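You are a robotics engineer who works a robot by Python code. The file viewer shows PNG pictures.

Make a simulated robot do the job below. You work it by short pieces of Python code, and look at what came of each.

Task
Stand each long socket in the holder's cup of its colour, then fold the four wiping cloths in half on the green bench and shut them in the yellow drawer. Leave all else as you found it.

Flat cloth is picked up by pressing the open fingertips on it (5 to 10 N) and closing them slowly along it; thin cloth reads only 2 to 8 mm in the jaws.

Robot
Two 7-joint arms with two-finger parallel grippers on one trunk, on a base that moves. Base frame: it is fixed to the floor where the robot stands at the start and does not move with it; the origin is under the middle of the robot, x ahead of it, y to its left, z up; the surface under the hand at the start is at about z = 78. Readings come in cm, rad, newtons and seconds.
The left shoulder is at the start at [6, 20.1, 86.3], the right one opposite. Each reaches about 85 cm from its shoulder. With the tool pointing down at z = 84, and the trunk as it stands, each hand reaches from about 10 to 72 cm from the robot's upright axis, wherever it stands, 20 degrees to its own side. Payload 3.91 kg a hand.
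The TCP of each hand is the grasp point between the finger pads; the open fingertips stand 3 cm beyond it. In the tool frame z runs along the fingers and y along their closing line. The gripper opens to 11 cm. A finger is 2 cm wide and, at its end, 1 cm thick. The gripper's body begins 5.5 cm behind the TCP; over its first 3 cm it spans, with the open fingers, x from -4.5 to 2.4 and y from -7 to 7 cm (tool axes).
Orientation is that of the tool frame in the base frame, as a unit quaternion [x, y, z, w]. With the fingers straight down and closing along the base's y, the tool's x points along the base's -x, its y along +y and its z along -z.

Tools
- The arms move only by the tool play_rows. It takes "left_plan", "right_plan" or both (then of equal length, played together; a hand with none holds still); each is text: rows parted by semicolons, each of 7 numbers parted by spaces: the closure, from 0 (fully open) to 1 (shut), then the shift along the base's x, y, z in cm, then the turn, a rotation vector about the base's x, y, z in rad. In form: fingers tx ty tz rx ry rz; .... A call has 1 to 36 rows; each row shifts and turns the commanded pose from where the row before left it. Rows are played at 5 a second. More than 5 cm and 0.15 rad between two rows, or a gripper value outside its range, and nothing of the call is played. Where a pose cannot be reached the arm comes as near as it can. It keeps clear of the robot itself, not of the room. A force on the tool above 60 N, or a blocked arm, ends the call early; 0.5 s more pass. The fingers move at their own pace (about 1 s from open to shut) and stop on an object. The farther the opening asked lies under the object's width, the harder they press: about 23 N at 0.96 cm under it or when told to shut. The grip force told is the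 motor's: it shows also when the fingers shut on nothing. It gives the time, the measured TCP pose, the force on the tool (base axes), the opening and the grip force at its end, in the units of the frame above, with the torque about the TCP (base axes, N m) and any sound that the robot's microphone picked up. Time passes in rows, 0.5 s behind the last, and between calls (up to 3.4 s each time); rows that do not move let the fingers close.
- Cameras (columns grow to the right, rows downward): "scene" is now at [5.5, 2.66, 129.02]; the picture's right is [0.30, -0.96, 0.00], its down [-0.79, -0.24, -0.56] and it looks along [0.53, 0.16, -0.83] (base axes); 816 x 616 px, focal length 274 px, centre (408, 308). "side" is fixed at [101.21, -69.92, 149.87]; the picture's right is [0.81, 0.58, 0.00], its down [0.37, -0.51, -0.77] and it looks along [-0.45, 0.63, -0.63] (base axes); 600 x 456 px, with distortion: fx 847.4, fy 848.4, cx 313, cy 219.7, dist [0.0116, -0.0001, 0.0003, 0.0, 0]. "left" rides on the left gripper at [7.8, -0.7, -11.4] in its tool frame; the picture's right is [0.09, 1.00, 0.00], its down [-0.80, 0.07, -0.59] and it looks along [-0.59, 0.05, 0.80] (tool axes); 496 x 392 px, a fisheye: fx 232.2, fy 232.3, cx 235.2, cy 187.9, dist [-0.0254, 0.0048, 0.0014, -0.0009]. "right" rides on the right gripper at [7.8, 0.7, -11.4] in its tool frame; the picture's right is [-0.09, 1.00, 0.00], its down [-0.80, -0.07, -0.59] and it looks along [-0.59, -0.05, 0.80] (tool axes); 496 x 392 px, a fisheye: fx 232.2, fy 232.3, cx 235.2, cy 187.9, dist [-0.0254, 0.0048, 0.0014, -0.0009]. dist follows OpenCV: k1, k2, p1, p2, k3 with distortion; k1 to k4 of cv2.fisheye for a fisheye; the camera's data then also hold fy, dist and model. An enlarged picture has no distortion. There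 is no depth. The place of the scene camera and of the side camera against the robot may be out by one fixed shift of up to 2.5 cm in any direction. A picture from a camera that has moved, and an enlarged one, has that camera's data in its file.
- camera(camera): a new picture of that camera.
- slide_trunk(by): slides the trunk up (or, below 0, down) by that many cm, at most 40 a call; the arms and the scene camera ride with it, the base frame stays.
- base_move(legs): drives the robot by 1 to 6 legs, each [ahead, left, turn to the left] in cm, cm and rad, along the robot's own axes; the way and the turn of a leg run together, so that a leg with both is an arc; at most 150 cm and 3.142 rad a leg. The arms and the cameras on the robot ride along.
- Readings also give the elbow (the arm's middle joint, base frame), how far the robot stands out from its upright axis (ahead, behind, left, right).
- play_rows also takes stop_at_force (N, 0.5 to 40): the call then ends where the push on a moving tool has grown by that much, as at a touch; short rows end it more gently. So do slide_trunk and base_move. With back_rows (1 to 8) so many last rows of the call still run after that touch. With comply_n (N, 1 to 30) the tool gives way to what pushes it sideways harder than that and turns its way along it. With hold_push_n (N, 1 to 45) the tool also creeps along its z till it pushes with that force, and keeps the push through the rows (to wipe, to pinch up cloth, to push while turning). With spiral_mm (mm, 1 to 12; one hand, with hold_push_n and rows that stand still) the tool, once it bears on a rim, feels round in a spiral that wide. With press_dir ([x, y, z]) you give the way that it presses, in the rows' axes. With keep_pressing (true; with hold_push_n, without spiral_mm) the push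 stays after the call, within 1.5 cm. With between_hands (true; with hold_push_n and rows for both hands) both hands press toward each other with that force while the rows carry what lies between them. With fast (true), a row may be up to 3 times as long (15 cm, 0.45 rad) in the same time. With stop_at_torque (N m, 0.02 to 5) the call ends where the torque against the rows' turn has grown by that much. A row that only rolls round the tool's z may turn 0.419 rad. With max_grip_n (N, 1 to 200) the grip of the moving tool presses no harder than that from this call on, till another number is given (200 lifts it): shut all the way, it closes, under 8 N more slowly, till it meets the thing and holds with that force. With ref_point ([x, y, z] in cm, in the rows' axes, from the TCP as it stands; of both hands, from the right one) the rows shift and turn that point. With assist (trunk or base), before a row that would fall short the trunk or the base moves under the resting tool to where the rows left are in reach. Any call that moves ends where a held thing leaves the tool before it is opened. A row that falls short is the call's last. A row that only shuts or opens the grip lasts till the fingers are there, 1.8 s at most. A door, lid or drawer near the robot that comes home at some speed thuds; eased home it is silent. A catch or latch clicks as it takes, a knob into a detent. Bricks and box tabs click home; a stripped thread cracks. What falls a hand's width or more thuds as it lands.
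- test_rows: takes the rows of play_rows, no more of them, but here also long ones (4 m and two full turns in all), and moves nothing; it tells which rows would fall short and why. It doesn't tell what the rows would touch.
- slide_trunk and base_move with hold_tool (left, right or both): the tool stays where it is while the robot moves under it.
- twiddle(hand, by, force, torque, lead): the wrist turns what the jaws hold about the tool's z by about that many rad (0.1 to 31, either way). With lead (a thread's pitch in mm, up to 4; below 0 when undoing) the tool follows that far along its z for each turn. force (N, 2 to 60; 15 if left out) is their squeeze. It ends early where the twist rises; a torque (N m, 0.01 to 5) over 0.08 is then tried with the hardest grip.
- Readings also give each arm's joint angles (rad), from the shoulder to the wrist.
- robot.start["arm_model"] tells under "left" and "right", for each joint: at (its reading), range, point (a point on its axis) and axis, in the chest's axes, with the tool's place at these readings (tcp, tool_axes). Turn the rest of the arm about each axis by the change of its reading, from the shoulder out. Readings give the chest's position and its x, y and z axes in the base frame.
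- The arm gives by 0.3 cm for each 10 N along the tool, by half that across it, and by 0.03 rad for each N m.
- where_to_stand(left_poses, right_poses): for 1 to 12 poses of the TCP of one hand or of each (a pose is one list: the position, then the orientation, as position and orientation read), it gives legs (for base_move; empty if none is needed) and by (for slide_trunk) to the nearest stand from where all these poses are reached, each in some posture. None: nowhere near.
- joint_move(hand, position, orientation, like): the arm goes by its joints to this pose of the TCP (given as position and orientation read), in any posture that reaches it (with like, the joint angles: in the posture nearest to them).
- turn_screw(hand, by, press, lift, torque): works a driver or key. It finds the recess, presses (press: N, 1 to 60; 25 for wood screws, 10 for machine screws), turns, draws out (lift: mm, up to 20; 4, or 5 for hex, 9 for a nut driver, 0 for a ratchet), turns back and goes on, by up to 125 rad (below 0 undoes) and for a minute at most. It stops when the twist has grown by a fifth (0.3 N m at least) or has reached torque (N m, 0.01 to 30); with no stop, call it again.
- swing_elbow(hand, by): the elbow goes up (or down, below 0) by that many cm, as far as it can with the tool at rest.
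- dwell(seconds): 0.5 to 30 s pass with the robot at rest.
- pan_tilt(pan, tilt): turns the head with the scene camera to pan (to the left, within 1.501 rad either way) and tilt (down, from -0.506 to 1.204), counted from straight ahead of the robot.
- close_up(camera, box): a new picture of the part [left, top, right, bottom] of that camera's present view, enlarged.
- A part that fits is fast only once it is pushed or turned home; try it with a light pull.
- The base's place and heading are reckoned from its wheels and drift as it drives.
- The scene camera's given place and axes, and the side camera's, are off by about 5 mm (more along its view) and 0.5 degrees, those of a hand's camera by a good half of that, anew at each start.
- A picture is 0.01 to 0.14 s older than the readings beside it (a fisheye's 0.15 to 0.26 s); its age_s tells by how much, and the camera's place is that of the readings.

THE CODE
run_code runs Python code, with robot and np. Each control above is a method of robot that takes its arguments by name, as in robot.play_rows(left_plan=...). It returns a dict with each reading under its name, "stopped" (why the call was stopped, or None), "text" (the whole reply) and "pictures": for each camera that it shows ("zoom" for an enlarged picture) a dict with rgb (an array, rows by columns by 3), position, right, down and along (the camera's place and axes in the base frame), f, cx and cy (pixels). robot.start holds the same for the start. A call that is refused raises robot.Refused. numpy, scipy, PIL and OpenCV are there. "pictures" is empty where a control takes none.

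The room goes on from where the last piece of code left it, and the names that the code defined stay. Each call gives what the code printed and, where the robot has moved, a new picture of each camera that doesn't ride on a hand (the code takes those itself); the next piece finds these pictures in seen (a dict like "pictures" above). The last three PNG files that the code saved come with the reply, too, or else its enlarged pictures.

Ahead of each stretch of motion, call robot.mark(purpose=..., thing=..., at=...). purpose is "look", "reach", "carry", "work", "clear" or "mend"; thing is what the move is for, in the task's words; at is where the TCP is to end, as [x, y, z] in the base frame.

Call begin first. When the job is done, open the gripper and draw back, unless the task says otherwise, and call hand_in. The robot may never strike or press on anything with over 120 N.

Request:
begin()

```text
The code runs in /workdir/runs/start0.
clock: 0.0
left_position: [39.12, 37.12, 84.8]
left_orientation: [0.0, 1.0, 0.0, 0.0]
left_force: [0.0, 0.0, 0.0]
left_wrist_torque: [0.0, 0.0, 0.0]
left_width: 11.0
left_grasp_force: 0.0
left_joint angles: [0.197, 0.138, -0.087, 1.751, -0.351, 1.173, -0.161]
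left_elbow: [10.6, 32.5, 117.5]
right_position: [37.58, -2.89, 81.49]
right_orientation: [0.0, 1.0, 0.0, -0.001]
right_force: [0.0, 0.0, 0.0]
right_wrist_torque: [0.0, 0.0, 0.0]
right_width: 11.0
right_grasp_force: 0.3
right_joint angles: [-0.564, 0.469, 0.045, 1.85, -0.353, 1.056, 0.819]
right_elbow: [18.9, -22.8, 117.4]
trunk travel left (down, up): [-30.7, 28.3]
robot x, y, heading: [0.07, 0.21, -0.001]
stands out: [44.0, 29.0, 44.0, 30.0]
chest position: [0.13, 0.06, 86.3]
chest axes: [[1.0, 0.0, -0.0015], [0.0, 1.0, -0.0007], [0.0015, 0.0007, 1.0]]
head pan, tilt: [0.3, 0.977]
at 0 s; pictures: scene, side
```

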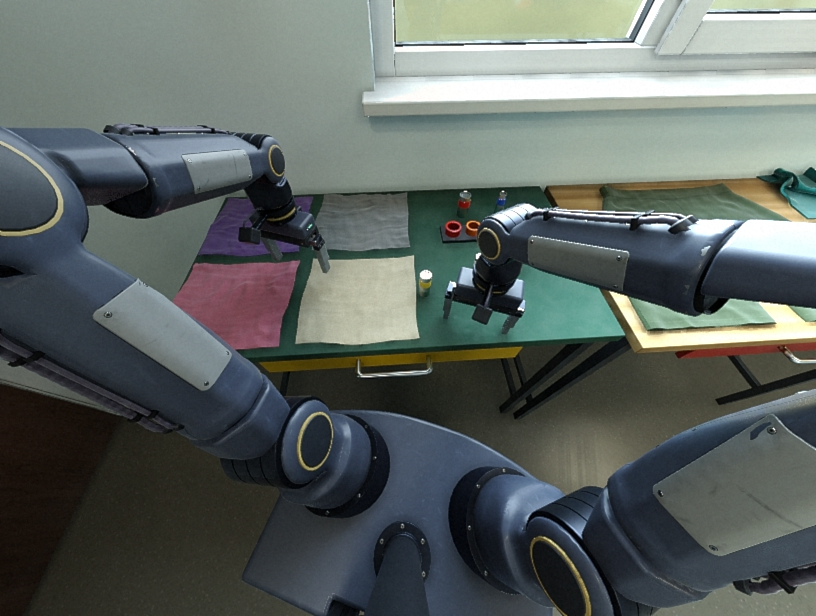

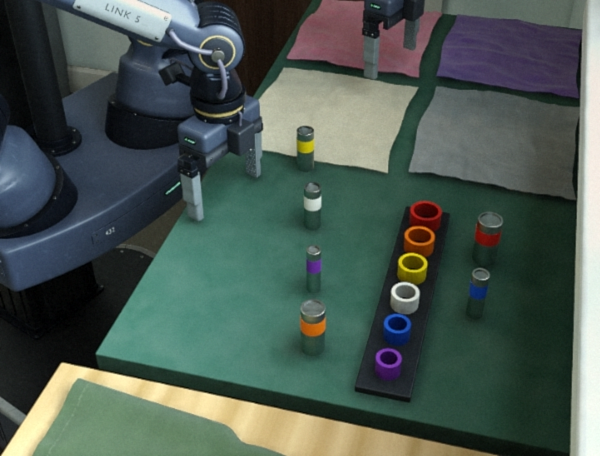

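```python
from PIL import Image
import cv2, json
print(robot.start.keys())
for k,v in robot.start['pictures'].items():
    print(k,{a:(b if a!='rgb' else b.shape) for a,b in v.items()})
print(robot.start['arm_model'])
def save(p,name,scale=1):
    im=Image.fromarray(p['rgb'])
    if scale!=1: im=im.resize((int(im.width*scale),int(im.height*scale)),Image.LANCZOS)
    im.save(name)
z1=robot.close_up(camera='side',box=[270,110,530,410])
print(z1['text'])
p=z1['pictures']['zoom']; print({a:(b if a!='rgb' else b.shape) for a,b in p.items()})
z2=robot.close_up(camera='scene',box=[160,170,640,400])
p=z2['pictures']['zoom']; print({a:(b if a!='rgb' else b.shape) for a,b in p.items()})
```

```text
dict_keys(['stopped', 'text', 'clock', 'left_position', 'left_orientation', 'left_force', 'left_wrist_torque', 'left_width', 'left_grasp_force', 'left_joint angles', 'left_elbow', 'right_position', 'right_orientation', 'right_force', 'right_wrist_torque', 'right_width', 'right_grasp_force', 'right_joint angles', 'right_elbow', 'trunk travel left (down, up)', 'robot x, y, heading', 'stands out', 'chest position', 'chest axes', 'head pan, tilt', 'pictures', 'arm_model'])
scene {'position': array([  5.5 ,   2.66, 129.02]), 'right': array([ 2.951e-01, -9.555e-01,  3.000e-04]), 'down': array([-0.7927, -0.245 , -0.5583]), 'along': array([ 0.5335,  0.1646, -0.8297]), 'f': 273.9, 'cx': 408.0, 'cy': 308.0, 'age_s': 0.053, 'rgb': (616, 816, 3)}
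right {'position': array([29.76, -2.18, 92.87]), 'right': array([ 8.860e-02,  9.961e-01, -9.000e-04]), 'down': array([ 0.8025, -0.0708,  0.5925]), 'along': array([ 0.5902, -0.0532, -0.8056]), 'f': 232.2, 'cx': 235.2, 'cy': 187.9, 'fy': 232.3, 'dist': array([-0.0254,  0.0048,  0.0014, -0.0009]), 'model': 'fisheye', 'age_s': 0.217, 'rgb': (392, 496, 3)}
left {'position': array([31.28, 36.44, 96.07]), 'right': array([-0.0879,  0.9961, -0.0011]), 'down': array([0.8015, 0.0714, 0.5938]), 'along': array([ 0.5916,  0.0514, -0.8046]), 'f': 232.2, 'cx': 235.2, 'cy': 187.9, 'fy': 232.3, 'dist': array([-0.0254,  0.0048,  0.0014, -0.0009]), 'model': 'fisheye', 'age_s': 0.195, 'rgb': (392, 496, 3)}
side {'position': array([101.21, -69.92, 149.87]), 'right': array([0.8116, 0.5842, 0.    ]), 'down': array([ 0.3696, -0.5134, -0.7745]), 'along': array([-0.4524,  0.6286, -0.6326]), 'f': 847.4, 'cx': 313.0, 'cy': 219.7, 'fy': 848.4, 'dist': array([ 0.0116, -0.0001,  0.0003,  0.    ,  0.    ]), 'model': 'radial', 'age_s': 0.047, 'rgb': (456, 600, 3)}
{'left': {'at': [0.19792, 0.1384, -0.08744, 1.75091, -0.35168, 1.17356, -0.16005], 'range': [[-2.25147, 2.25147], [-1.46608, 2.05949], [-2.56563, 2.56563], [0.03491, 2.6529], [-2.86234, 2.86234], [-2.00713, 2.00713], [-3.00197, 3.00197]], 'point': [[5.9, 14.57, -15.08], [5.87, 20.08, 0.05], [7.23, 23.77, 9.39], [10.4, 32.4, 31.19], [19.5, 33.86, 27.35], [38.83, 36.98, 19.19], [38.84, 36.98, 12.19]], 'axis': [[-0.0014, 0.3422, 0.9396], [-0.1962, 0.9213, -0.3358], [-0.1339, -0.3644, -0.9216], [-0.2802, 0.9059, -0.3175], [-0.9112, -0.1469, 0.3849], [-0.1591, 0.9873, 0.0004], [-0.0021, -0.0007, 1.0]], 'slides': [False, False, False, False, False, False, False], 'tcp': [38.87, 36.99, -1.31], 'tool_axes': [[-1.0, 0.0002, -0.0021], [0.0002, 1.0, 0.0007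], [0.0021, 0.0007, -1.0]]}, 'right': {'at': [-0.56409, 0.46984, 0.04573, 1.8504, -0.35256, 1.05575, 0.81908], 'range': [[-2.25147, 2.25147], [-1.46608, 2.05949], [-2.56563, 2.56563], [0.03491, 2.6529], [-2.86234, 2.86234], [-2.00713, 2.00713], [-3.00197, 3.00197]], 'point': [[5.9, -14.67, -15.1], [5.87, -20.2, 0.02], [9.74, -21.01, 9.36], [18.76, -22.88, 31.15], [24.7, -16.53, 26.24], [37.33, -3.04, 15.82], [37.33, -3.03, 8.82]], 'axis': [[0.0014, 0.3436, -0.9391], [-0.535, 0.7937, 0.2896], [0.3813, -0.0791, 0.9211], [-0.569, 0.7652, 0.3012], [0.5951, 0.6359, -0.4914], [-0.7299, 0.6835, 0.0005], [0.0005, 0.0013, -1.0]], 'slides': [False, False, False, False, False, False, False], 'tcp': [37.34, -3.01, -4.68], 'tool_axes': [[-1.0, 0.0008, -0.0005], [0.0008, 1.0, 0.0013], [0.0005, 0.0013, -1.0]]}}
1.51 times; it has an f, cx and cy of its own
{'position': array([101.21, -69.92, 149.87]), 'right': array([0.8116, 0.5842, 0.    ]), 'down': array([ 0.3696, -0.5134, -0.7745]), 'along': array([-0.4524,  0.6286, -0.6326]), 'f': 1282.3, 'cx': 168.3, 'cy': 165.7, 'age_s': 0.047, 'rgb': (453, 600, 3)}
{'position': array([  5.5 ,   2.66, 129.02]), 'right': array([ 2.951e-01, -9.555e-01,  3.000e-04]), 'down': array([-0.7927, -0.245 , -0.5583]), 'along': array([ 0.5335,  0.1646, -0.8297]), 'f': 465.7, 'cx': 421.6, 'cy': 347.1, 'age_s': 0.053, 'rgb': (616, 816, 3)}
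at 0 s; pictures: 002_zoom.png, 003_zoom.png
```

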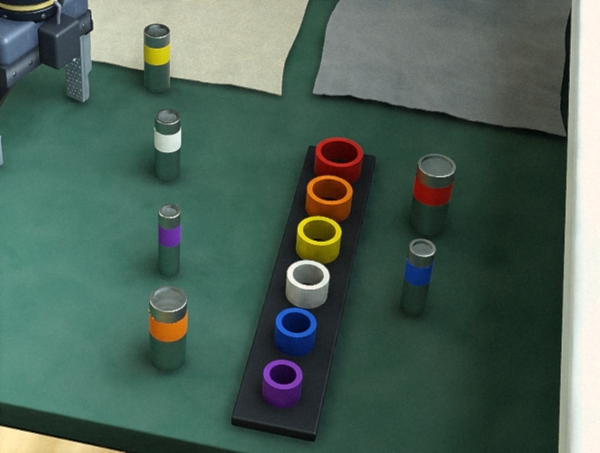

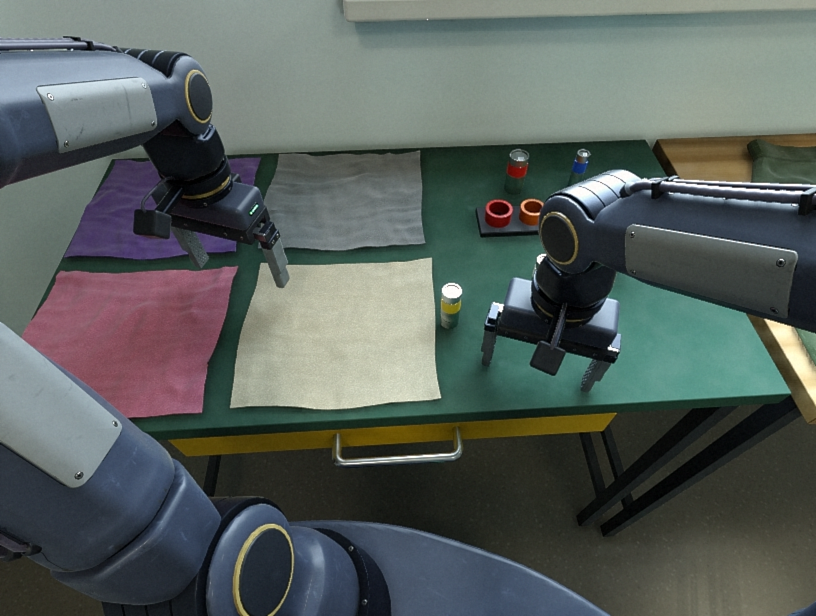

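```python
S=robot.start['pictures']
save(S['right'],'r0.png',2); save(S['left'],'l0.png',2)
def ray(p,u,v):
    fx=p['f']; fy=p.get('fy',fx)
    if p.get('model')=='fisheye':
        K=np.array([[fx,0,p['cx']],[0,fy,p['cy']],[0,0,1.]])
        xy=cv2.fisheye.undistortPoints(np.array([[[u,v]]],float),K,np.array(p['dist'],float))[0,0]
    elif p.get('model')=='radial':
        K=np.array([[fx,0,p['cx']],[0,fy,p['cy']],[0,0,1.]])
        xy=cv2.undistortPoints(np.array([[[u,v]]],float),K,np.array(p['dist'],float))[0,0]
    else: xy=((u-p['cx'])/fx,(v-p['cy'])/fy)
    d=np.array(p['along'])+xy[0]*np.array(p['right'])+xy[1]*np.array(p['down'])
    return np.array(p['position'],float),d/np.linalg.norm(d)
def hit(p,u,v,z):
    o,d=ray(p,u,v); return o+d*(z-o[2])/d[2]
def proj(p,X):
    X=np.atleast_2d(np.array(X,float))-np.array(p['position'])
    c=np.stack([X@np.array(p['right']),X@np.array(p['down']),X@np.array(p['along'])],1)
    fx=p['f']; fy=p.get('fy',fx)
    if p.get('model')=='fisheye':
        r=np.hypot(c[:,0],c[:,1]); th=np.arctan2(r,c[:,2]); k=p['dist']
        td=th*(1+k[0]*th**2+k[1]*th**4+k[2]*th**6+k[3]*th**8)
        s=td/np.maximum(r,1e-9); x=c[:,0]*s; y=c[:,1]*s
    elif p.get('model')=='radial':
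        x=c[:,0]/c[:,2]; y=c[:,1]/c[:,2]; k=p['dist']; r2=x*x+y*y
        f=1+k[0]*r2+k[1]*r2*r2+k[4]*r2**3
        x,y=x*f+2*k[2]*x*y+k[3]*(r2+2*x*x), y*f+k[2]*(r2+2*y*y)+2*k[3]*x*y
    else: x=c[:,0]/c[:,2]; y=c[:,1]/c[:,2]
    return np.stack([p['cx']+fx*x,p['cy']+fy*y],1)
def tri(*obs):
    A=np.zeros((3,3)); b=np.zeros(3); rs=[]
    for p,u,v in obs:
        o,d=ray(p,u,v); M=np.eye(3)-np.outer(d,d); A+=M; b+=M@o; rs.append((o,M))
    X=np.linalg.solve(A,b); return X,[float(np.linalg.norm(M@(X-o))) for o,M in rs]
np.set_printoptions(precision=2,suppress=True,linewidth=150)
Z1=z1['pictures']['zoom']; Z2=z2['pictures']['zoom']
for n,a,b in [('yellow top',(157,31),(451,291)),('red top',(436,165),(518,155)),('blue top',(421,247),(583,153)),('red cup',(339,151),(498,207)),('orange cup',(329,188),(531,206)),('cream corner',(282,95),(432,258)),('grey corner',(313,93),(425,243)),('holder corner',(309,146),(481,234))]:
    print(n,tri((Z1,*a),(Z2,*b)))
```

```text
yellow top (array([42.6 , 10.14, 85.05]), [0.291561359383485, 0.2915613593834716])
red top (array([72.3 ,  7.34, 85.26]), [0.36454324292628415, 0.36454324292630197])
blue top (array([75.8 , -2.24, 85.35]), [0.28550357893628303, 0.28550357893628603])
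red cup (array([63.32,  8.13, 82.01]), [0.4118173947773555, 0.4118173947773458])
orange cup (array([65.09,  3.4 , 81.99]), [0.3924699097567008, 0.39246990975668533])
cream corner (array([53.08, 15.57, 79.03]), [0.2733396168741899, 0.273339616874188])
grey corner (array([55.44, 17.34, 79.29]), [0.34895686508259016, 0.3489568650825883])
holder corner (array([59.5 ,  9.7 , 79.67]), [0.2866736496353408, 0.2866736496353573])
at 0 s; pictures: r0.png, l0.png
```

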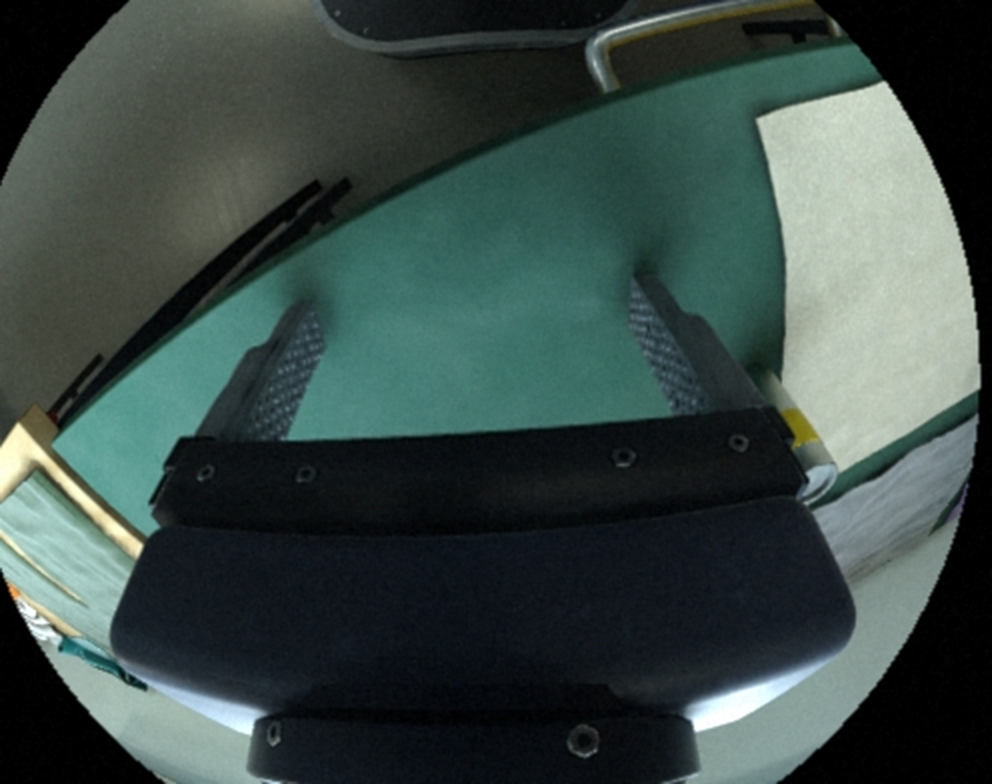

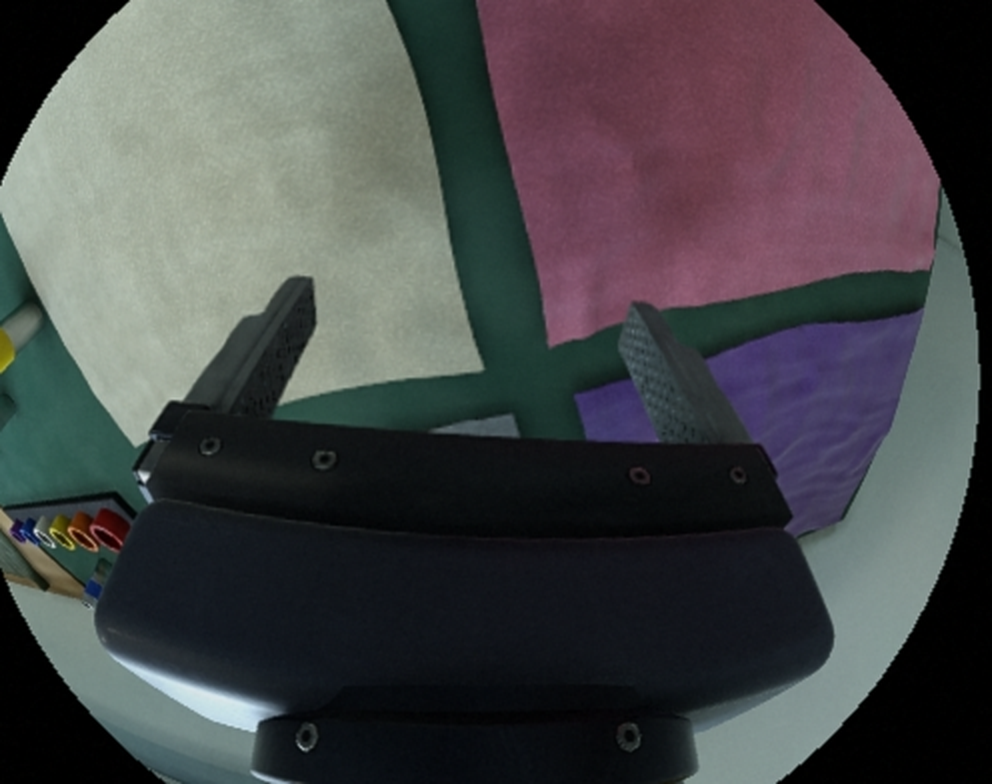

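```python
from PIL import ImageDraw
from scipy.spatial.transform import Rotation as Rot
def zoom(cam,box): return robot.close_up(camera=cam,box=list(box))['pictures']['zoom']
def fingerboxes(pos,quat,width):
    R=Rot.from_quat(quat).as_matrix(); out=[]
    for s in (-1,1):
        pts=np.array([[x,s*(width/2+y),3] for x,y in [(-1,0),(1,0),(1,1),(-1,1)]])
        out.append(np.array(pos)+pts@R.T)
    return out
def overlay(p,polys,name,scale=1,col=(255,0,0),pts=None):
    im=Image.fromarray(p['rgb']); im=im.resize((int(im.width*scale),int(im.height*scale)),Image.LANCZOS); d=ImageDraw.Draw(im)
    for P in polys:
        uv=(proj(p,P)+0.5)*scale-0.5; d.line([tuple(q) for q in uv]+[tuple(uv[0])],fill=col,width=1)
    if pts is not None:
        for q in (proj(p,pts)+0.5)*scale-0.5:
            d.line([q[0]-4,q[1],q[0]+4,q[1]],fill=(0,255,255)); d.line([q[0],q[1]-4,q[0],q[1]+4],fill=(0,255,255))
    im.save(name)
st=robot.start
fb=fingerboxes(st['right_position'],st['right_orientation'],11)+fingerboxes(st['left_position'],st['left_orientation'],11)
A=zoom('side',[160,120,320,240]); overlay(A,fb,'a.png',1.5)
B=zoom('scene',[410,260,540,355]); overlay(B,fb,'b.png',1.2)
C=zoom('side',[320,0,480,120]); overlay(C,fb,'c.png',1.5)
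```

```text
at 0 s; pictures: a.png, b.png, c.png
```

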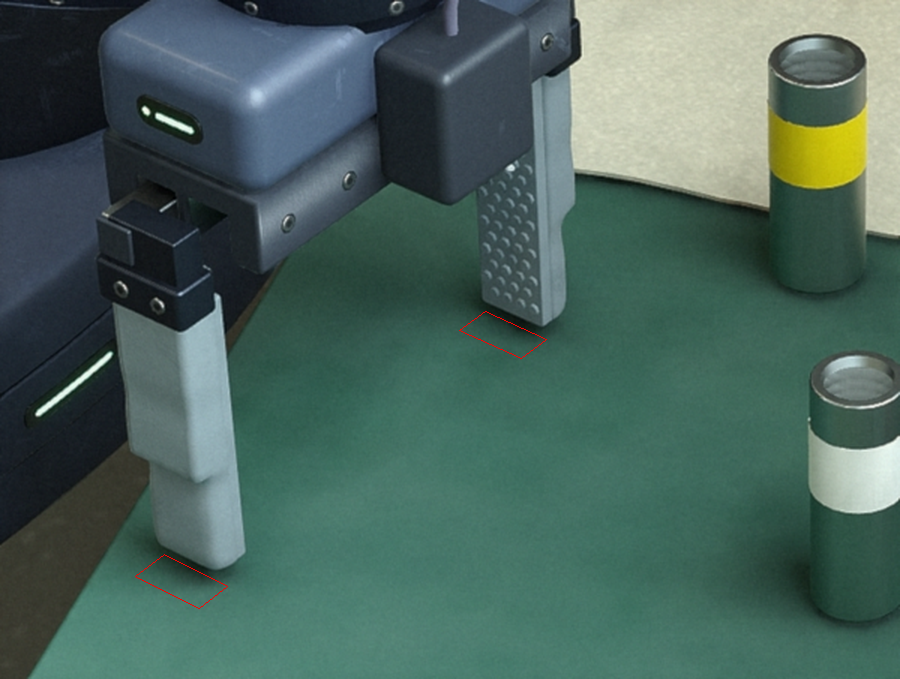

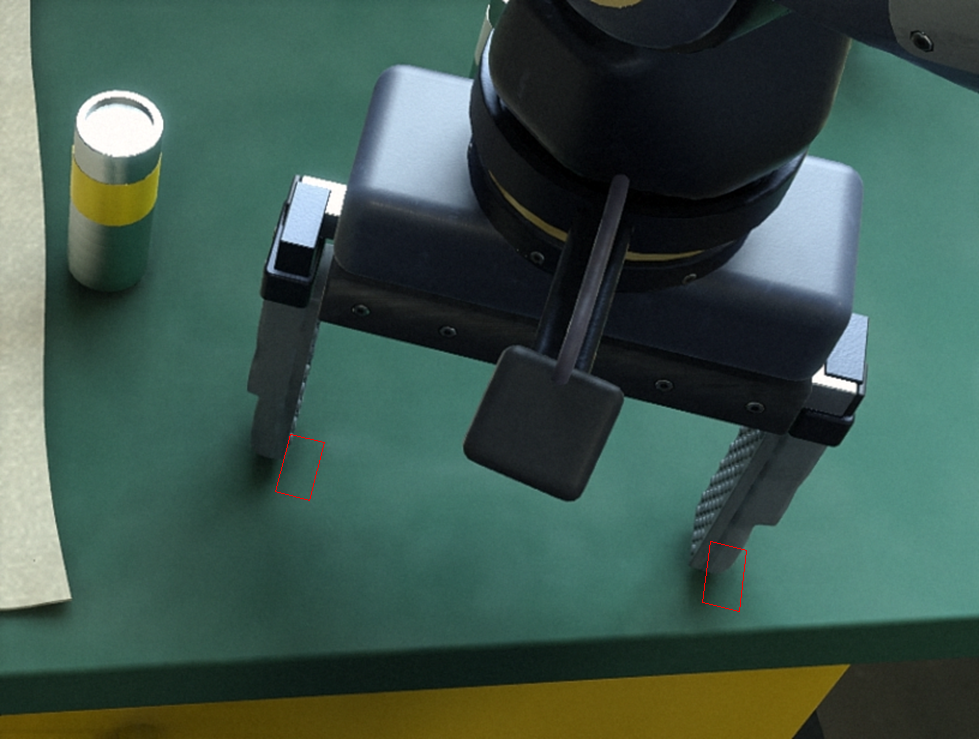

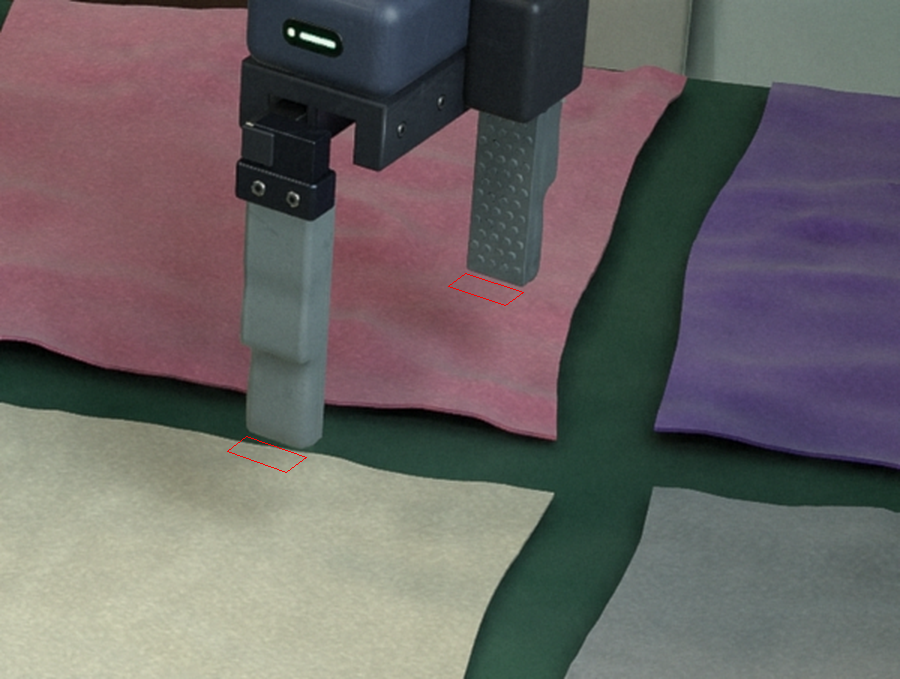

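```python
D1=zoom('side',[380,190,520,296]); save(D1,'a.png',1.6)
D2=zoom('side',[360,275,500,381]); save(D2,'b.png',1.6)
D3=zoom('side',[240,240,400,362]); save(D3,'c.png',1.6)
```

```text
at 0 s; pictures: a.png, b.png, c.png
```

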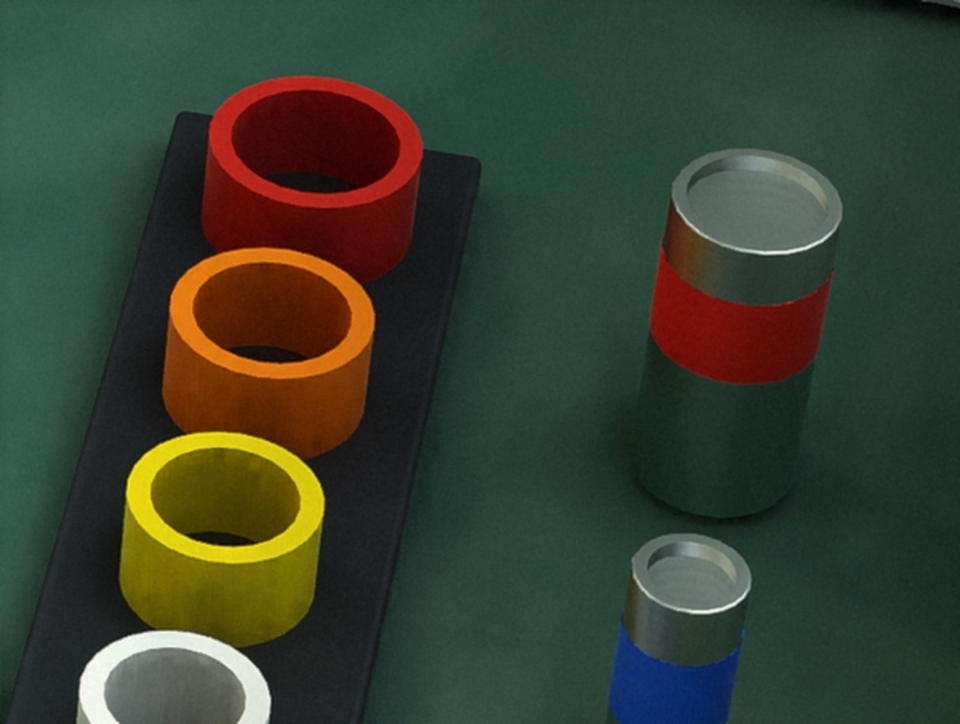

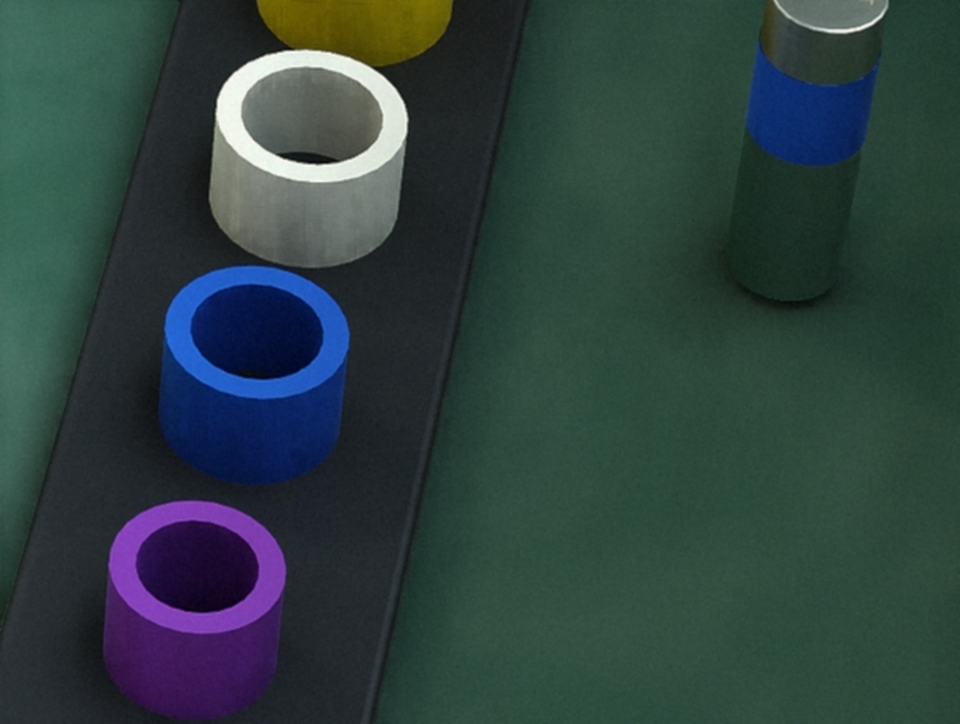

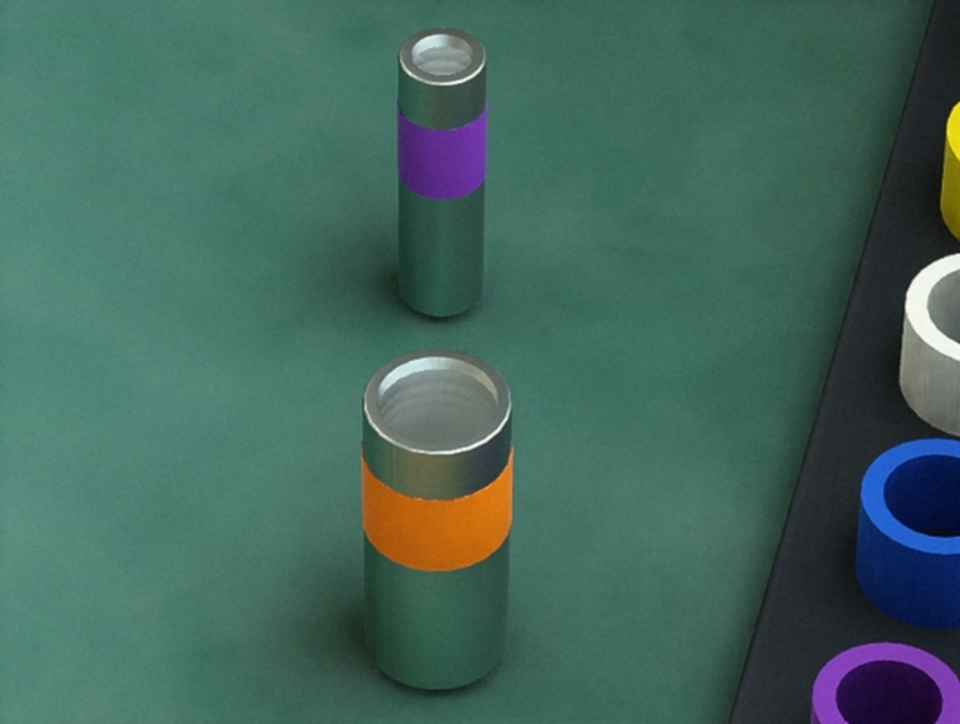

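```python
E1=zoom('scene',[410,175,540,273]); save(E1,'a.png',1.2)
E2=zoom('scene',[240,300,540,450]); save(E2,'b.png',1.2)
E3=zoom('scene',[160,175,430,375]); save(E3,'c.png',1.2)
```

```text
at 0 s; pictures: a.png, b.png, c.png
```

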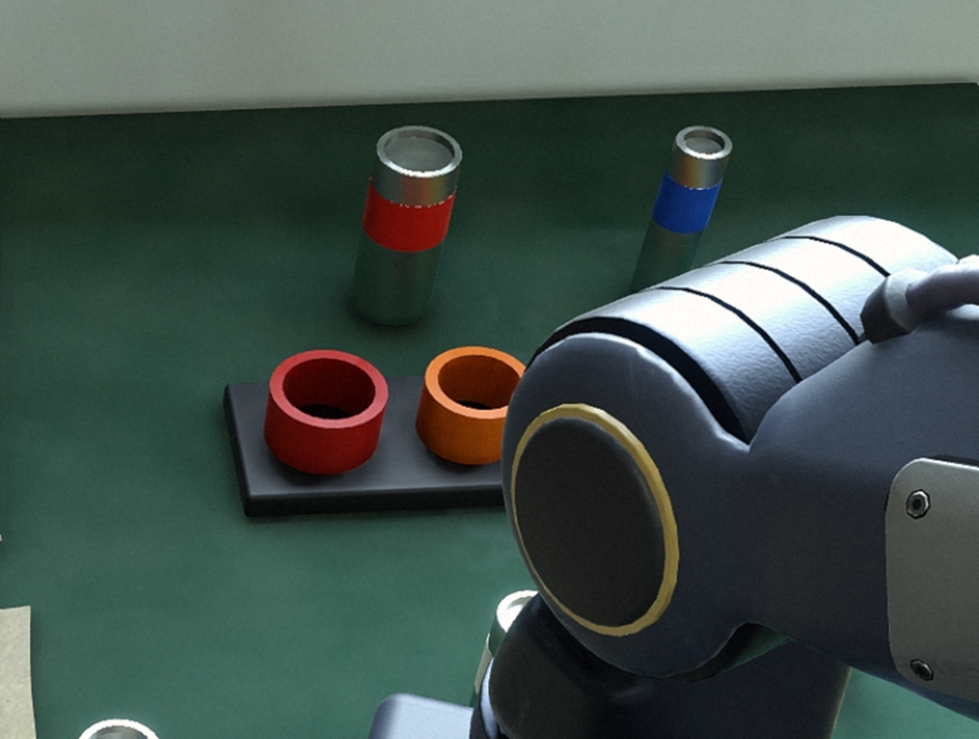

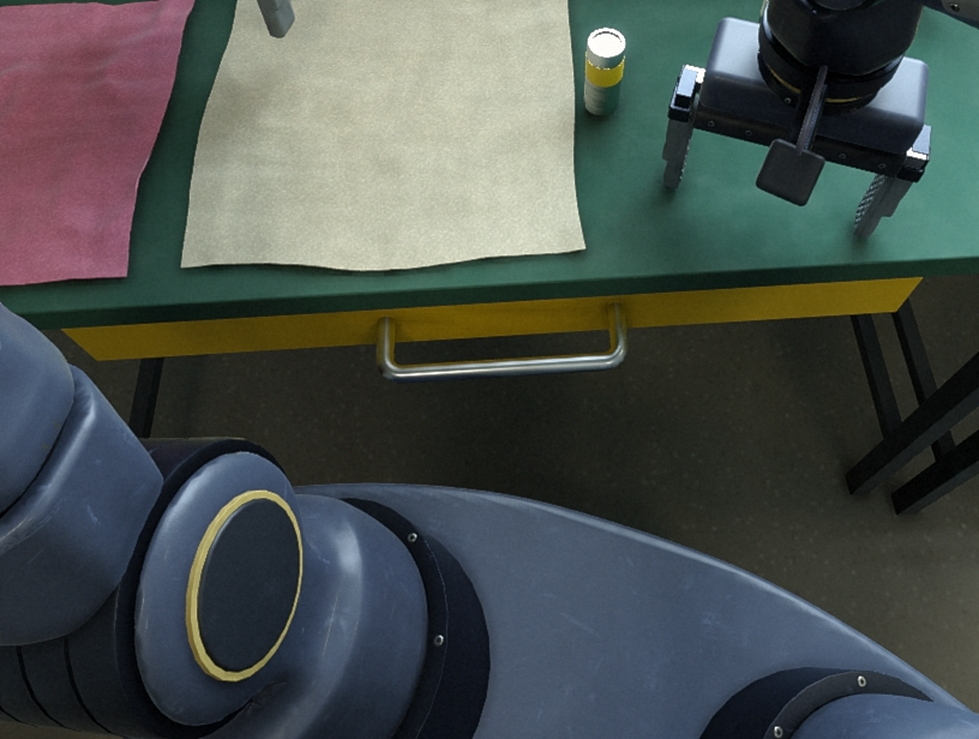

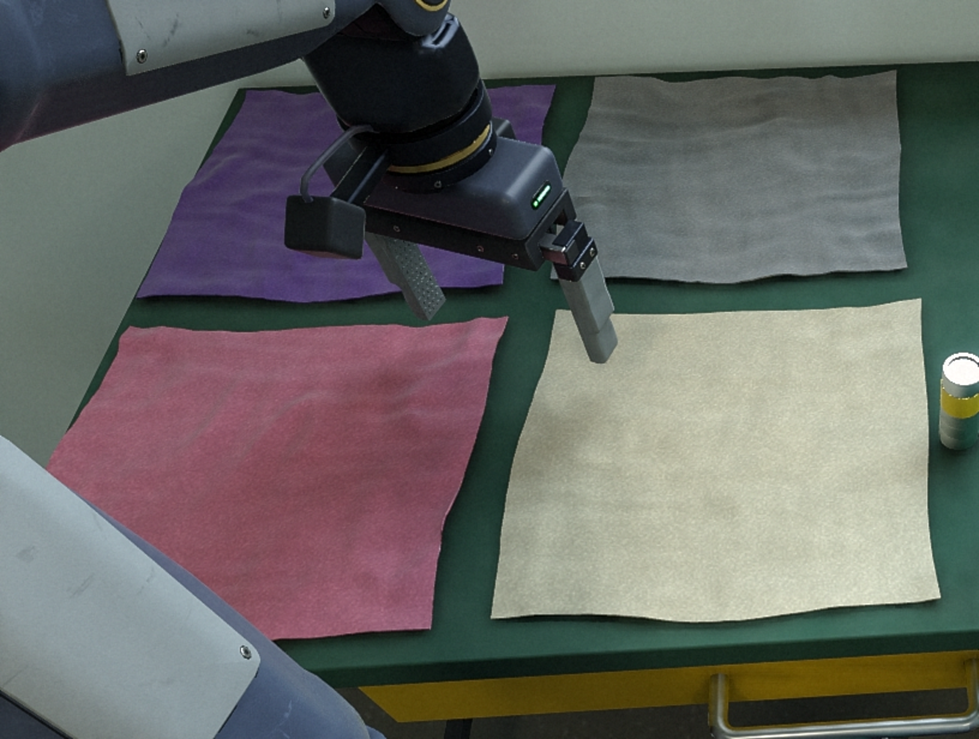

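```python
from scipy.optimize import least_squares
def us(u,v,s): return ((u+0.5)/s-0.5,(v+0.5)/s-0.5)
def corr(p,par):
    q=dict(p); R=Rot.from_rotvec(par[3:6]).as_matrix()
    q['position']=np.array(p['position'])+par[:3]
    for k in('right','down','along'): q[k]=R@np.array(p[k])
    return q
rp=np.array(st['right_position']); lp=np.array(st['left_position'])
known=[ # cam, pic, uv, X
('side',A,us(156,547,1.5),rp+[-1,-6.5,-3]),('side',A,us(222,573,1.5),rp+[1,-6.5,-3]),('side',A,us(246,555,1.5),rp+[1,-5.5,-3]),
('side',A,us(483,301,1.5),rp+[-1,5.5,-3]),('side',A,us(543,327,1.5),rp+[1,5.5,-3]),('side',A,us(566,311,1.5),rp+[1,6.5,-3]),
('side',C,us(247,432,1.5),lp+[-1,-6.5,-3]),('side',C,us(305,451,1.5),lp+[1,-6.5,-3]),('side',C,us(323,438,1.5),lp+[1,-5.5,-3]),
('side',C,us(467,268,1.5),lp+[-1,5.5,-3]),('side',C,us(524,288,1.5),lp+[1,5.5,-3]),('side',C,us(540,276,1.5),lp+[1,6.5,-3]),
('scene',B,us(250,453,1.2),rp+[-1,6.5,-3]),('scene',B,us(284,461,1.2),rp+[-1,5.5,-3]),('scene',B,us(692,568,1.2),rp+[-1,-5.5,-3]),('scene',B,us(728,576,1.2),rp+[-1,-6.5,-3]),
('scene',E3,us(589,361,1.2),lp+[-1,-5.5,-3]),('scene',E3,us(606,364,1.2),lp+[-1,-6.5,-3]),('scene',E3,us(430,321,1.2),lp+[-1,5.5,-3]),('scene',E3,us(446,299,1.2),lp+[1,5.5,-3]),
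]
L0=S['left'];R0=S['right']
ties={
'ysock':[('side',A,us(818,60,1.5)),('scene',B,us(119.5,123,1.2))],
'rsock':[('side',D1,us(756.5,201,1.6)),('scene',E1,us(419.5,151,1.2))],
'bsock':[('side',D1,us(691.5,573,1.6)),('scene',E1,us(704,143,1.2))],
'rcup':[('side',D1,us(316,141.5,1.6)),('scene',E1,us(329.5,389,1.2))],
'creamFL':[('side',C,us(554,492,1.5)),('scene',E3,us(555,310,1.2)),('left',L0,us(484,371,2))],
'pinkFR':[('side',C,us(557,439,1.5)),('scene',E3,us(508,317,1.2)),('left',L0,us(549,348,2))],
'purpNR':[('side',C,us(655,431,1.5)),('scene',E3,us(503,284,1.2)),('left',L0,us(576,395,2))],
'greyNL':[('side',C,us(653,487,1.5)),('scene',E3,us(551,278,1.2)),('left',L0,us(514,415,2))],
'pinkFL':[('side',C,us(686,76,1.5)),('scene',E3,us(128,326,1.2))],
'purpNL':[('side',C,us(773,83,1.5)),('scene',E3,us(137,297,1.2))],
'creamFR':[('side',Z1,(282,95)),('scene',E3,us(921,298,1.2)),('left',L0,us(136,447,2))],
'greyNR':[('side',Z1,(313,93)),('scene',E3,us(907,267,1.2))],
'creamNR':[('scene',E3,us(941,598,1.2)),('right',R0,us(756,118,2))],
}
cams=['side','scene','left','right']
names=list(ties)
X0=np.array([tri(*[(p,*uv) for c,p,uv in ties[n]])[0] for n in names])
def res(x,verbose=False):
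    sh=x[:3]; P={c:x[3+6*i:9+6*i].copy() for i,c in enumerate(cams)}
    r=list(sh/1.5)
    for c in cams:
        k=1 if c in('side','scene') else 0.55
        r+=list(P[c][:3]/(0.4*k))+list(P[c][3:]/(0.007*k))
    for c in('side','scene'): P[c][:3]+=sh
    def rr(c,p,uv,X,sig):
        o,d=ray(corr(p,P[c]),*uv); e=(X-o)-d*((X-o)@d); return list(e/sig)
    for c,p,uv,X in known:
        e=rr(c,p,uv,X,0.12); r+=e
        if verbose: print(c,np.array(e)*0.12)
    XX=x[27:].reshape(-1,3)
    for n,X in zip(names,XX):
        for c,p,uv in ties[n]:
            e=rr(c,p,uv,X,0.06); r+=e
            if verbose: print(n,c,X,np.array(e)*0.06)
    if verbose: return P
    return np.array(r)
sol=least_squares(res,np.r_[np.zeros(27),X0.ravel()])
CP=res(sol.x,True)
print(sol.x[:3]); 
for c in cams: print(c,CP[c][:3],np.degrees(CP[c][3:]))
```

```text
side [-0.02  0.05  0.06]
side [-0.01 -0.05 -0.04]
side [0.04 0.06 0.02]
side [-0.04 -0.06 -0.03]
side [ 0.02 -0.04 -0.06]
side [0.03 0.03 0.  ]
side [-0.03  0.    0.03]
side [ 0.03  0.01 -0.01]
side [0.04 0.04 0.02]
side [-0.02 -0.04 -0.04]
side [-0.   -0.01 -0.01]
side [0.02 0.02 0.02]
scene [ 0.01 -0.08  0.  ]
scene [-0.01 -0.12 -0.01]
scene [ 0.01  0.1  -0.01]
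scene [-0.02  0.05 -0.03]
scene [ 0.02 -0.    0.01]
scene [-0.07  0.09  0.01]
scene [0.02 0.   0.01]
scene [ 0.06 -0.06 -0.  ]
ysock side [42.19  9.33 84.3 ] [-0.   -0.01 -0.  ]
ysock scene [42.19  9.33 84.3 ] [0.   0.01 0.  ]
rsock side [71.94  6.59 84.25] [0. 0. 0.]
rsock scene [71.94  6.59 84.25] [-0. -0. -0.]
bsock side [75.46 -2.84 84.22] [-0. -0. -0.]
bsock scene [75.46 -2.84 84.22] [0. 0. 0.]
rcup side [62.88  7.38 80.88] [-0.   -0.01 -0.  ]
rcup scene [62.88  7.38 80.88] [0.   0.01 0.  ]
creamFL side [44.04 38.15 78.33] [-0.03 -0.01  0.  ]
creamFL scene [44.04 38.15 78.33] [ 0.04 -0.05 -0.  ]
creamFL left [44.04 38.15 78.33] [-0.01  0.06 -0.  ]
pinkFR side [42.53 40.95 78.28] [-0.02 -0.02 -0.01]
pinkFR scene [42.53 40.95 78.28] [ 0.02 -0.    0.01]
pinkFR left [42.53 40.95 78.28] [0.   0.02 0.01]
purpNR side [44.91 42.65 78.58] [0.02 0.01 0.  ]
purpNR scene [44.91 42.65 78.58] [-0.03  0.04  0.01]
purpNR left [44.91 42.65 78.58] [ 0.01 -0.05 -0.01]
greyNL side [46.45 39.8  78.54] [0.02 0.01 0.01]
greyNL scene [46.45 39.8  78.54] [-0.03  0.03  0.  ]
greyNL left [46.45 39.8  78.54] [ 0.   -0.04 -0.01]
pinkFL side [33.94 64.28 78.64] [0.   0.01 0.01]
pinkFL scene [33.94 64.28 78.64] [-0.   -0.01 -0.01]
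purpNL side [36.43 65.8  78.49] [0.   0.   0.01]
purpNL scene [36.43 65.8  78.49] [-0.   -0.   -0.01]
creamFR side [52.65 14.9  78.18] [-0.01 -0.01 -0.  ]
creamFR scene [52.65 14.9  78.18] [ 0. -0.  0.]
creamFR left [52.65 14.9  78.18] [ 0.01  0.01 -0.  ]
greyNR side [55.01 16.63 78.41] [0.   0.01 0.01]
greyNR scene [55.01 16.63 78.41] [-0.   -0.01 -0.01]
creamNR scene [30.5   7.14 78.83] [-0. -0. -0.]
creamNR right [30.5   7.14 78.83] [0. 0. 0.]
[-0.06 -0.94 -1.41]
side [-0.1  -1.07 -1.34] [ 0.41  0.13 -0.  ]
scene [-0.02 -0.86 -1.59] [-0.08 -0.    0.18]
left [ 0.19 -0.05 -0.16] [-0.01 -0.01 -0.01]
right [0.04 0.04 0.03] [ 0.01 -0.01 -0.01]
at 0 s; pictures: none, as the robot has not moved
```

```python
def cs(p): return corr(p,CP['side'])
def cc(p): return corr(p,CP['scene'])
def diam(p,u0,u1,v,s,z):
    a=hit(p,*us(u0,v,s),z); b=hit(p,*us(u1,v,s),z); return np.linalg.norm(a-b)
ZS=84.26; ZC=80.88
sock={}; cup={}
for n,p,s,u0,u1,v in [('red',D1,1.6,671,842,201),('blue',D1,1.6,632,751,573),('purple',D3,1.6,399,487,56.5),('orange',D3,1.6,363,513,401),('yellow',A,1.5,769,867,60)]:
    sock[n]=hit(cs(p),*us((u0+u1)/2,v,s),ZS); print('sock',n,sock[n],round(diam(cs(p),u0,u1,v,s,ZS),2))
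for n,p,s,u0,u1,v,i0,i1 in [('red',D1,1.6,209,423,141.5,232,400),('orange',D1,1.6,170,375,313.5,193,352),('yellow',D1,1.6,126,325,497,150,301),('white',D2,1.6,216,408,115.5,241,383),('blue',D2,1.6,165,350,332,190,323),('purple',D2,1.6,109,286,566.5,135,260)]:
    cup[n]=hit(cs(p),*us((u0+u1)/2,v,s),ZC); print('cup',n,cup[n],round(diam(cs(p),u0,u1,v,s,ZC),2),round(diam(cs(p),i0,i1,v,s,ZC),2))
cl={'cream':[(491,618),(941,598),(921,298),(555,310)],'pink':[(431,629),(508,317),(128,326)],'purple':[(137,297),(503,284),(556,85),(246,89)],'grey':[(551,278),(907,267),(896,70),(595,76)]}
for n,c in cl.items(): print(n,[hit(cc(E3),*us(*q,1.2),78.3)[:2] for q in c])
print('bench front',[hit(cc(Z2),*q,78)[:2] for q in [(160,430),(400,416),(600,405),(789,395)]])
print('bench back',[hit(cc(Z2),*q,78)[:2] for q in [(110,160),(430,147),(645,140)]])
print('side bench',[hit(cs(S['side']),*q,78)[:2] for q in [(97,354),(560,455),(290,60)]])
D4=zoom('side',[255,110,375,240]); save(D4,'a.png',1.6)
```

```text
sock red [71.95  6.56 84.26] 3.03
sock blue [75.48 -2.88 84.26] 1.95
sock purple [ 57.88 -10.51  84.26] 1.71
sock orange [ 63.34 -18.25  84.26] 2.7
sock yellow [42.15  9.4  84.26] 2.42
cup red [62.88  7.39 80.88] 4.03 3.17
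cup orange [64.76  2.52 80.88] 3.73 2.89
cup yellow [66.62 -2.31 80.88] 3.48 2.64
cup white [68.5  -7.18 80.88] 3.23 2.39
cup blue [ 70.39 -12.03  80.88] 2.98 2.15
cup purple [ 72.25 -16.88  80.88] 2.74 1.93
cream [array([22.22, 30.39]), array([30.78,  7.21]), array([52.54, 14.87]), array([44.02, 38.22])]
pink [array([20.66, 33.16]), array([42.49, 40.93]), array([34.15, 64.74])]
purple [array([36.55, 66.06]), array([45.15, 42.84]), array([66.72, 50.35]), array([58.64, 74.19])]
grey [array([46.67, 39.96]), array([55.13, 16.67]), array([77.07, 24.39]), array([68.8 , 47.87])]
bench front [array([17.41, 36.72]), array([27.25, 11.15]), array([ 35.66, -10.93]), array([ 43.79, -32.43])]
bench back [array([58.55, 75.4 ]), array([79.07, 23.12]), array([ 92.95, -13.72])]
side bench [array([ 44.53, -33.02]), array([ 91.4 , -15.49]), array([21.11, 33.65])]
at 0 s; pictures: a.png
```

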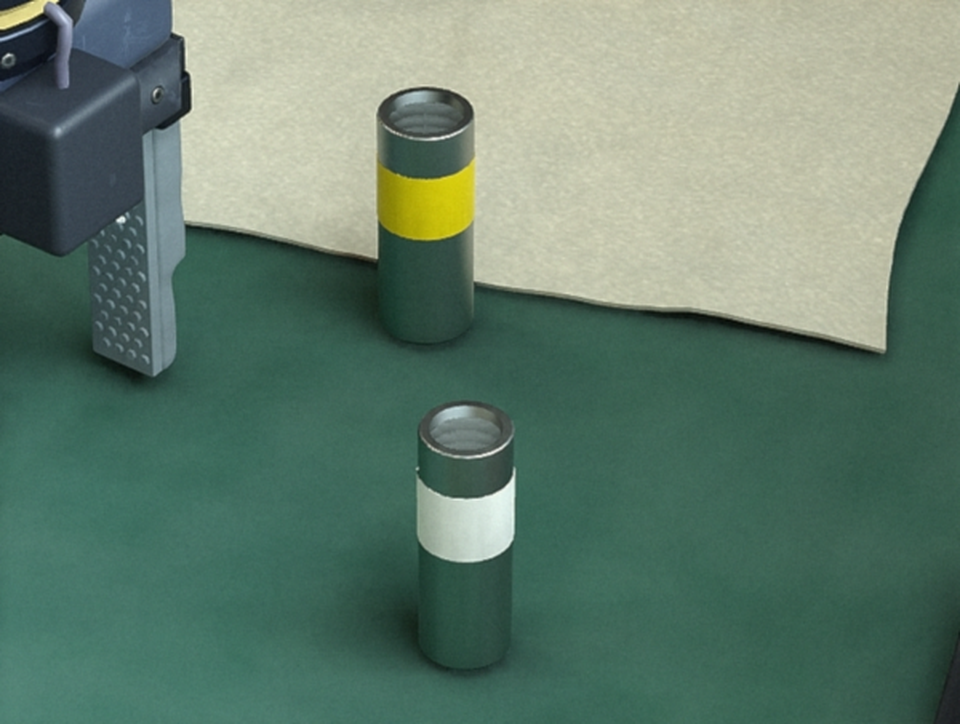

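```python
sock['white']=hit(cs(D4),*us(466,429,1.6),ZS); print(sock['white'],diam(cs(D4),418,515,429,1.6,ZS))
al=0.365; U=np.array([np.cos(al),np.sin(al),0]); V=np.array([-np.sin(al),np.cos(al),0]); Zv=np.array([0,0,1.])
def b2w(u,v,z=0): return u*U+v*V+z*Zv
def w2b(X): X=np.array(X,float); X=np.r_[X,0] if len(X)==2 else X; return np.array([X@U,X@V,X[2]])
def hitu(p,uu,vv,u0):
    o,d=ray(p,uu,vv); return o+d*(u0-o@U)/(d@U)
def hitv(p,uu,vv,v0):
    o,d=ray(p,uu,vv); return o+d*(v0-o@V)/(d@V)
for n in sock: print(n,w2b(sock[n]),w2b(cup[n]))
for n,c in cl.items(): print(n,[w2b(hit(cc(E3),*us(*q,1.2),78.3))[:2] for q in c])
sc=cc(S['scene']); sd=cs(S['side'])
print('neck',tri((sc,402,548),(sd,45,138)))
print('handle R corner',[w2b(x) if i==0 else x for i,x in enumerate(tri((cc(E2),*us(620,358,1.2)),(R0,*us(595,42,2))))])
print('handle L corner',[w2b(x) if i==0 else x for i,x in enumerate(tri((cc(E2),*us(386,373,1.2)),(R0,*us(820,0,2))))])
for u0 in (30,31,32):
    print(u0,[w2b(hitu(cc(E2),*us(*q,1.2),u0)) for q in [(62,329),(97,361),(897,312),(923,278),(386,322),(616,309)]])
print('bench lower edge',w2b(hitu(cc(E2),*us(500,303,1.2),29.43)),w2b(hitu(cc(E2),*us(500,285,1.2),29.43)))
for u0 in (70,72,74,76,78): print('sill',u0,w2b(hitu(sc,363,96,u0)),w2b(hitu(sc,363,105,u0)),w2b(hitu(sd,582,200,u0)))
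F1=zoom('scene',[0,300,400,616]); save(F1,'a.png',1.2)
F2=zoom('side',[0,0,320,456]); save(F2,'b.png',1.6)
F3=zoom('scene',[320,0,620,226]); save(F3,'c.png',1.)
```

```text
[50.67 -0.74 84.26] 2.2076412800378415
red [ 69.55 -19.55  84.26] [ 61.38 -15.54  80.88]
blue [ 69.48 -29.64  84.26] [ 61.45 -36.37  80.88]
purple [ 50.32 -30.48  84.26] [ 61.47 -41.56  80.88]
orange [ 52.65 -39.66  84.26] [ 61.4  -20.76  80.88]
yellow [42.73 -6.27 84.26] [ 61.41 -25.94  80.88]
white [ 47.07 -18.77  84.26] [ 61.43 -31.16  80.88]
cream [array([31.61, 20.46]), array([31.32, -4.26]), array([54.38, -4.86]), array([54.76, 19.99])]
pink [array([31.14, 23.6 ]), array([54.3 , 23.06]), array([55.01, 48.28])]
purple [array([57.72, 48.66]), array([57.47, 23.9 ]), array([80.3 , 23.22]), array([81.26, 48.37])]
grey [array([57.86, 20.66]), array([57.45, -4.1 ]), array([80.7 , -4.73]), array([81.35, 20.16])]
neck (array([-2.4 , -0.5 , 71.14]), [1.187743622979578, 1.1877436229795861])
handle R corner [array([27.23, -6.46, 70.32]), [0.030732934290358425, 0.030732934290359885]]
handle L corner [array([27.54,  9.22, 69.13]), [0.03273931149607384, 0.032739311496068436]]
30 [array([30.  , 29.17, 73.8 ]), array([30.  , 29.28, 68.2 ]), array([ 30.  , -26.57,  68.65]), array([ 30.  , -26.5 ,  74.12]), array([30.  ,  8.9 , 71.99]), array([30.  , -6.39, 71.96])]
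31 [array([31.  , 30.39, 71.59]), array([31.  , 30.5 , 65.76]), array([ 31.  , -27.66,  66.23]), array([ 31.  , -27.58,  71.92]), array([31.  ,  9.28, 69.71]), array([31.  , -6.65, 69.68])]
32 [array([32.  , 31.6 , 69.38]), array([32.  , 31.71, 63.32]), array([ 32.  , -28.74,  63.8 ]), array([ 32.  , -28.66,  69.72]), array([32.  ,  9.66, 67.42]), array([32.  , -6.9 , 67.39])]
bench lower edge [29.43  1.23 75.23] [29.43  1.12 77.83]
sill 70 [ 70.     4.44 106.25] [ 70.     4.64 104.76] [ 70.   -95.2  143.37]
sill 72 [ 72.     4.59 105.59] [ 72.     4.8  104.06] [ 72.   -79.02 131.77]
sill 74 [ 74.     4.74 104.93] [ 74.     4.95 103.35] [ 74.   -62.83 120.17]
sill 76 [ 76.     4.88 104.27] [ 76.     5.1  102.65] [ 76.   -46.65 108.57]
sill 78 [ 78.     5.03 103.61] [ 78.     5.25 101.94] [ 78.   -30.46  96.97]
at 0 s; pictures: a.png, b.png, c.png
```

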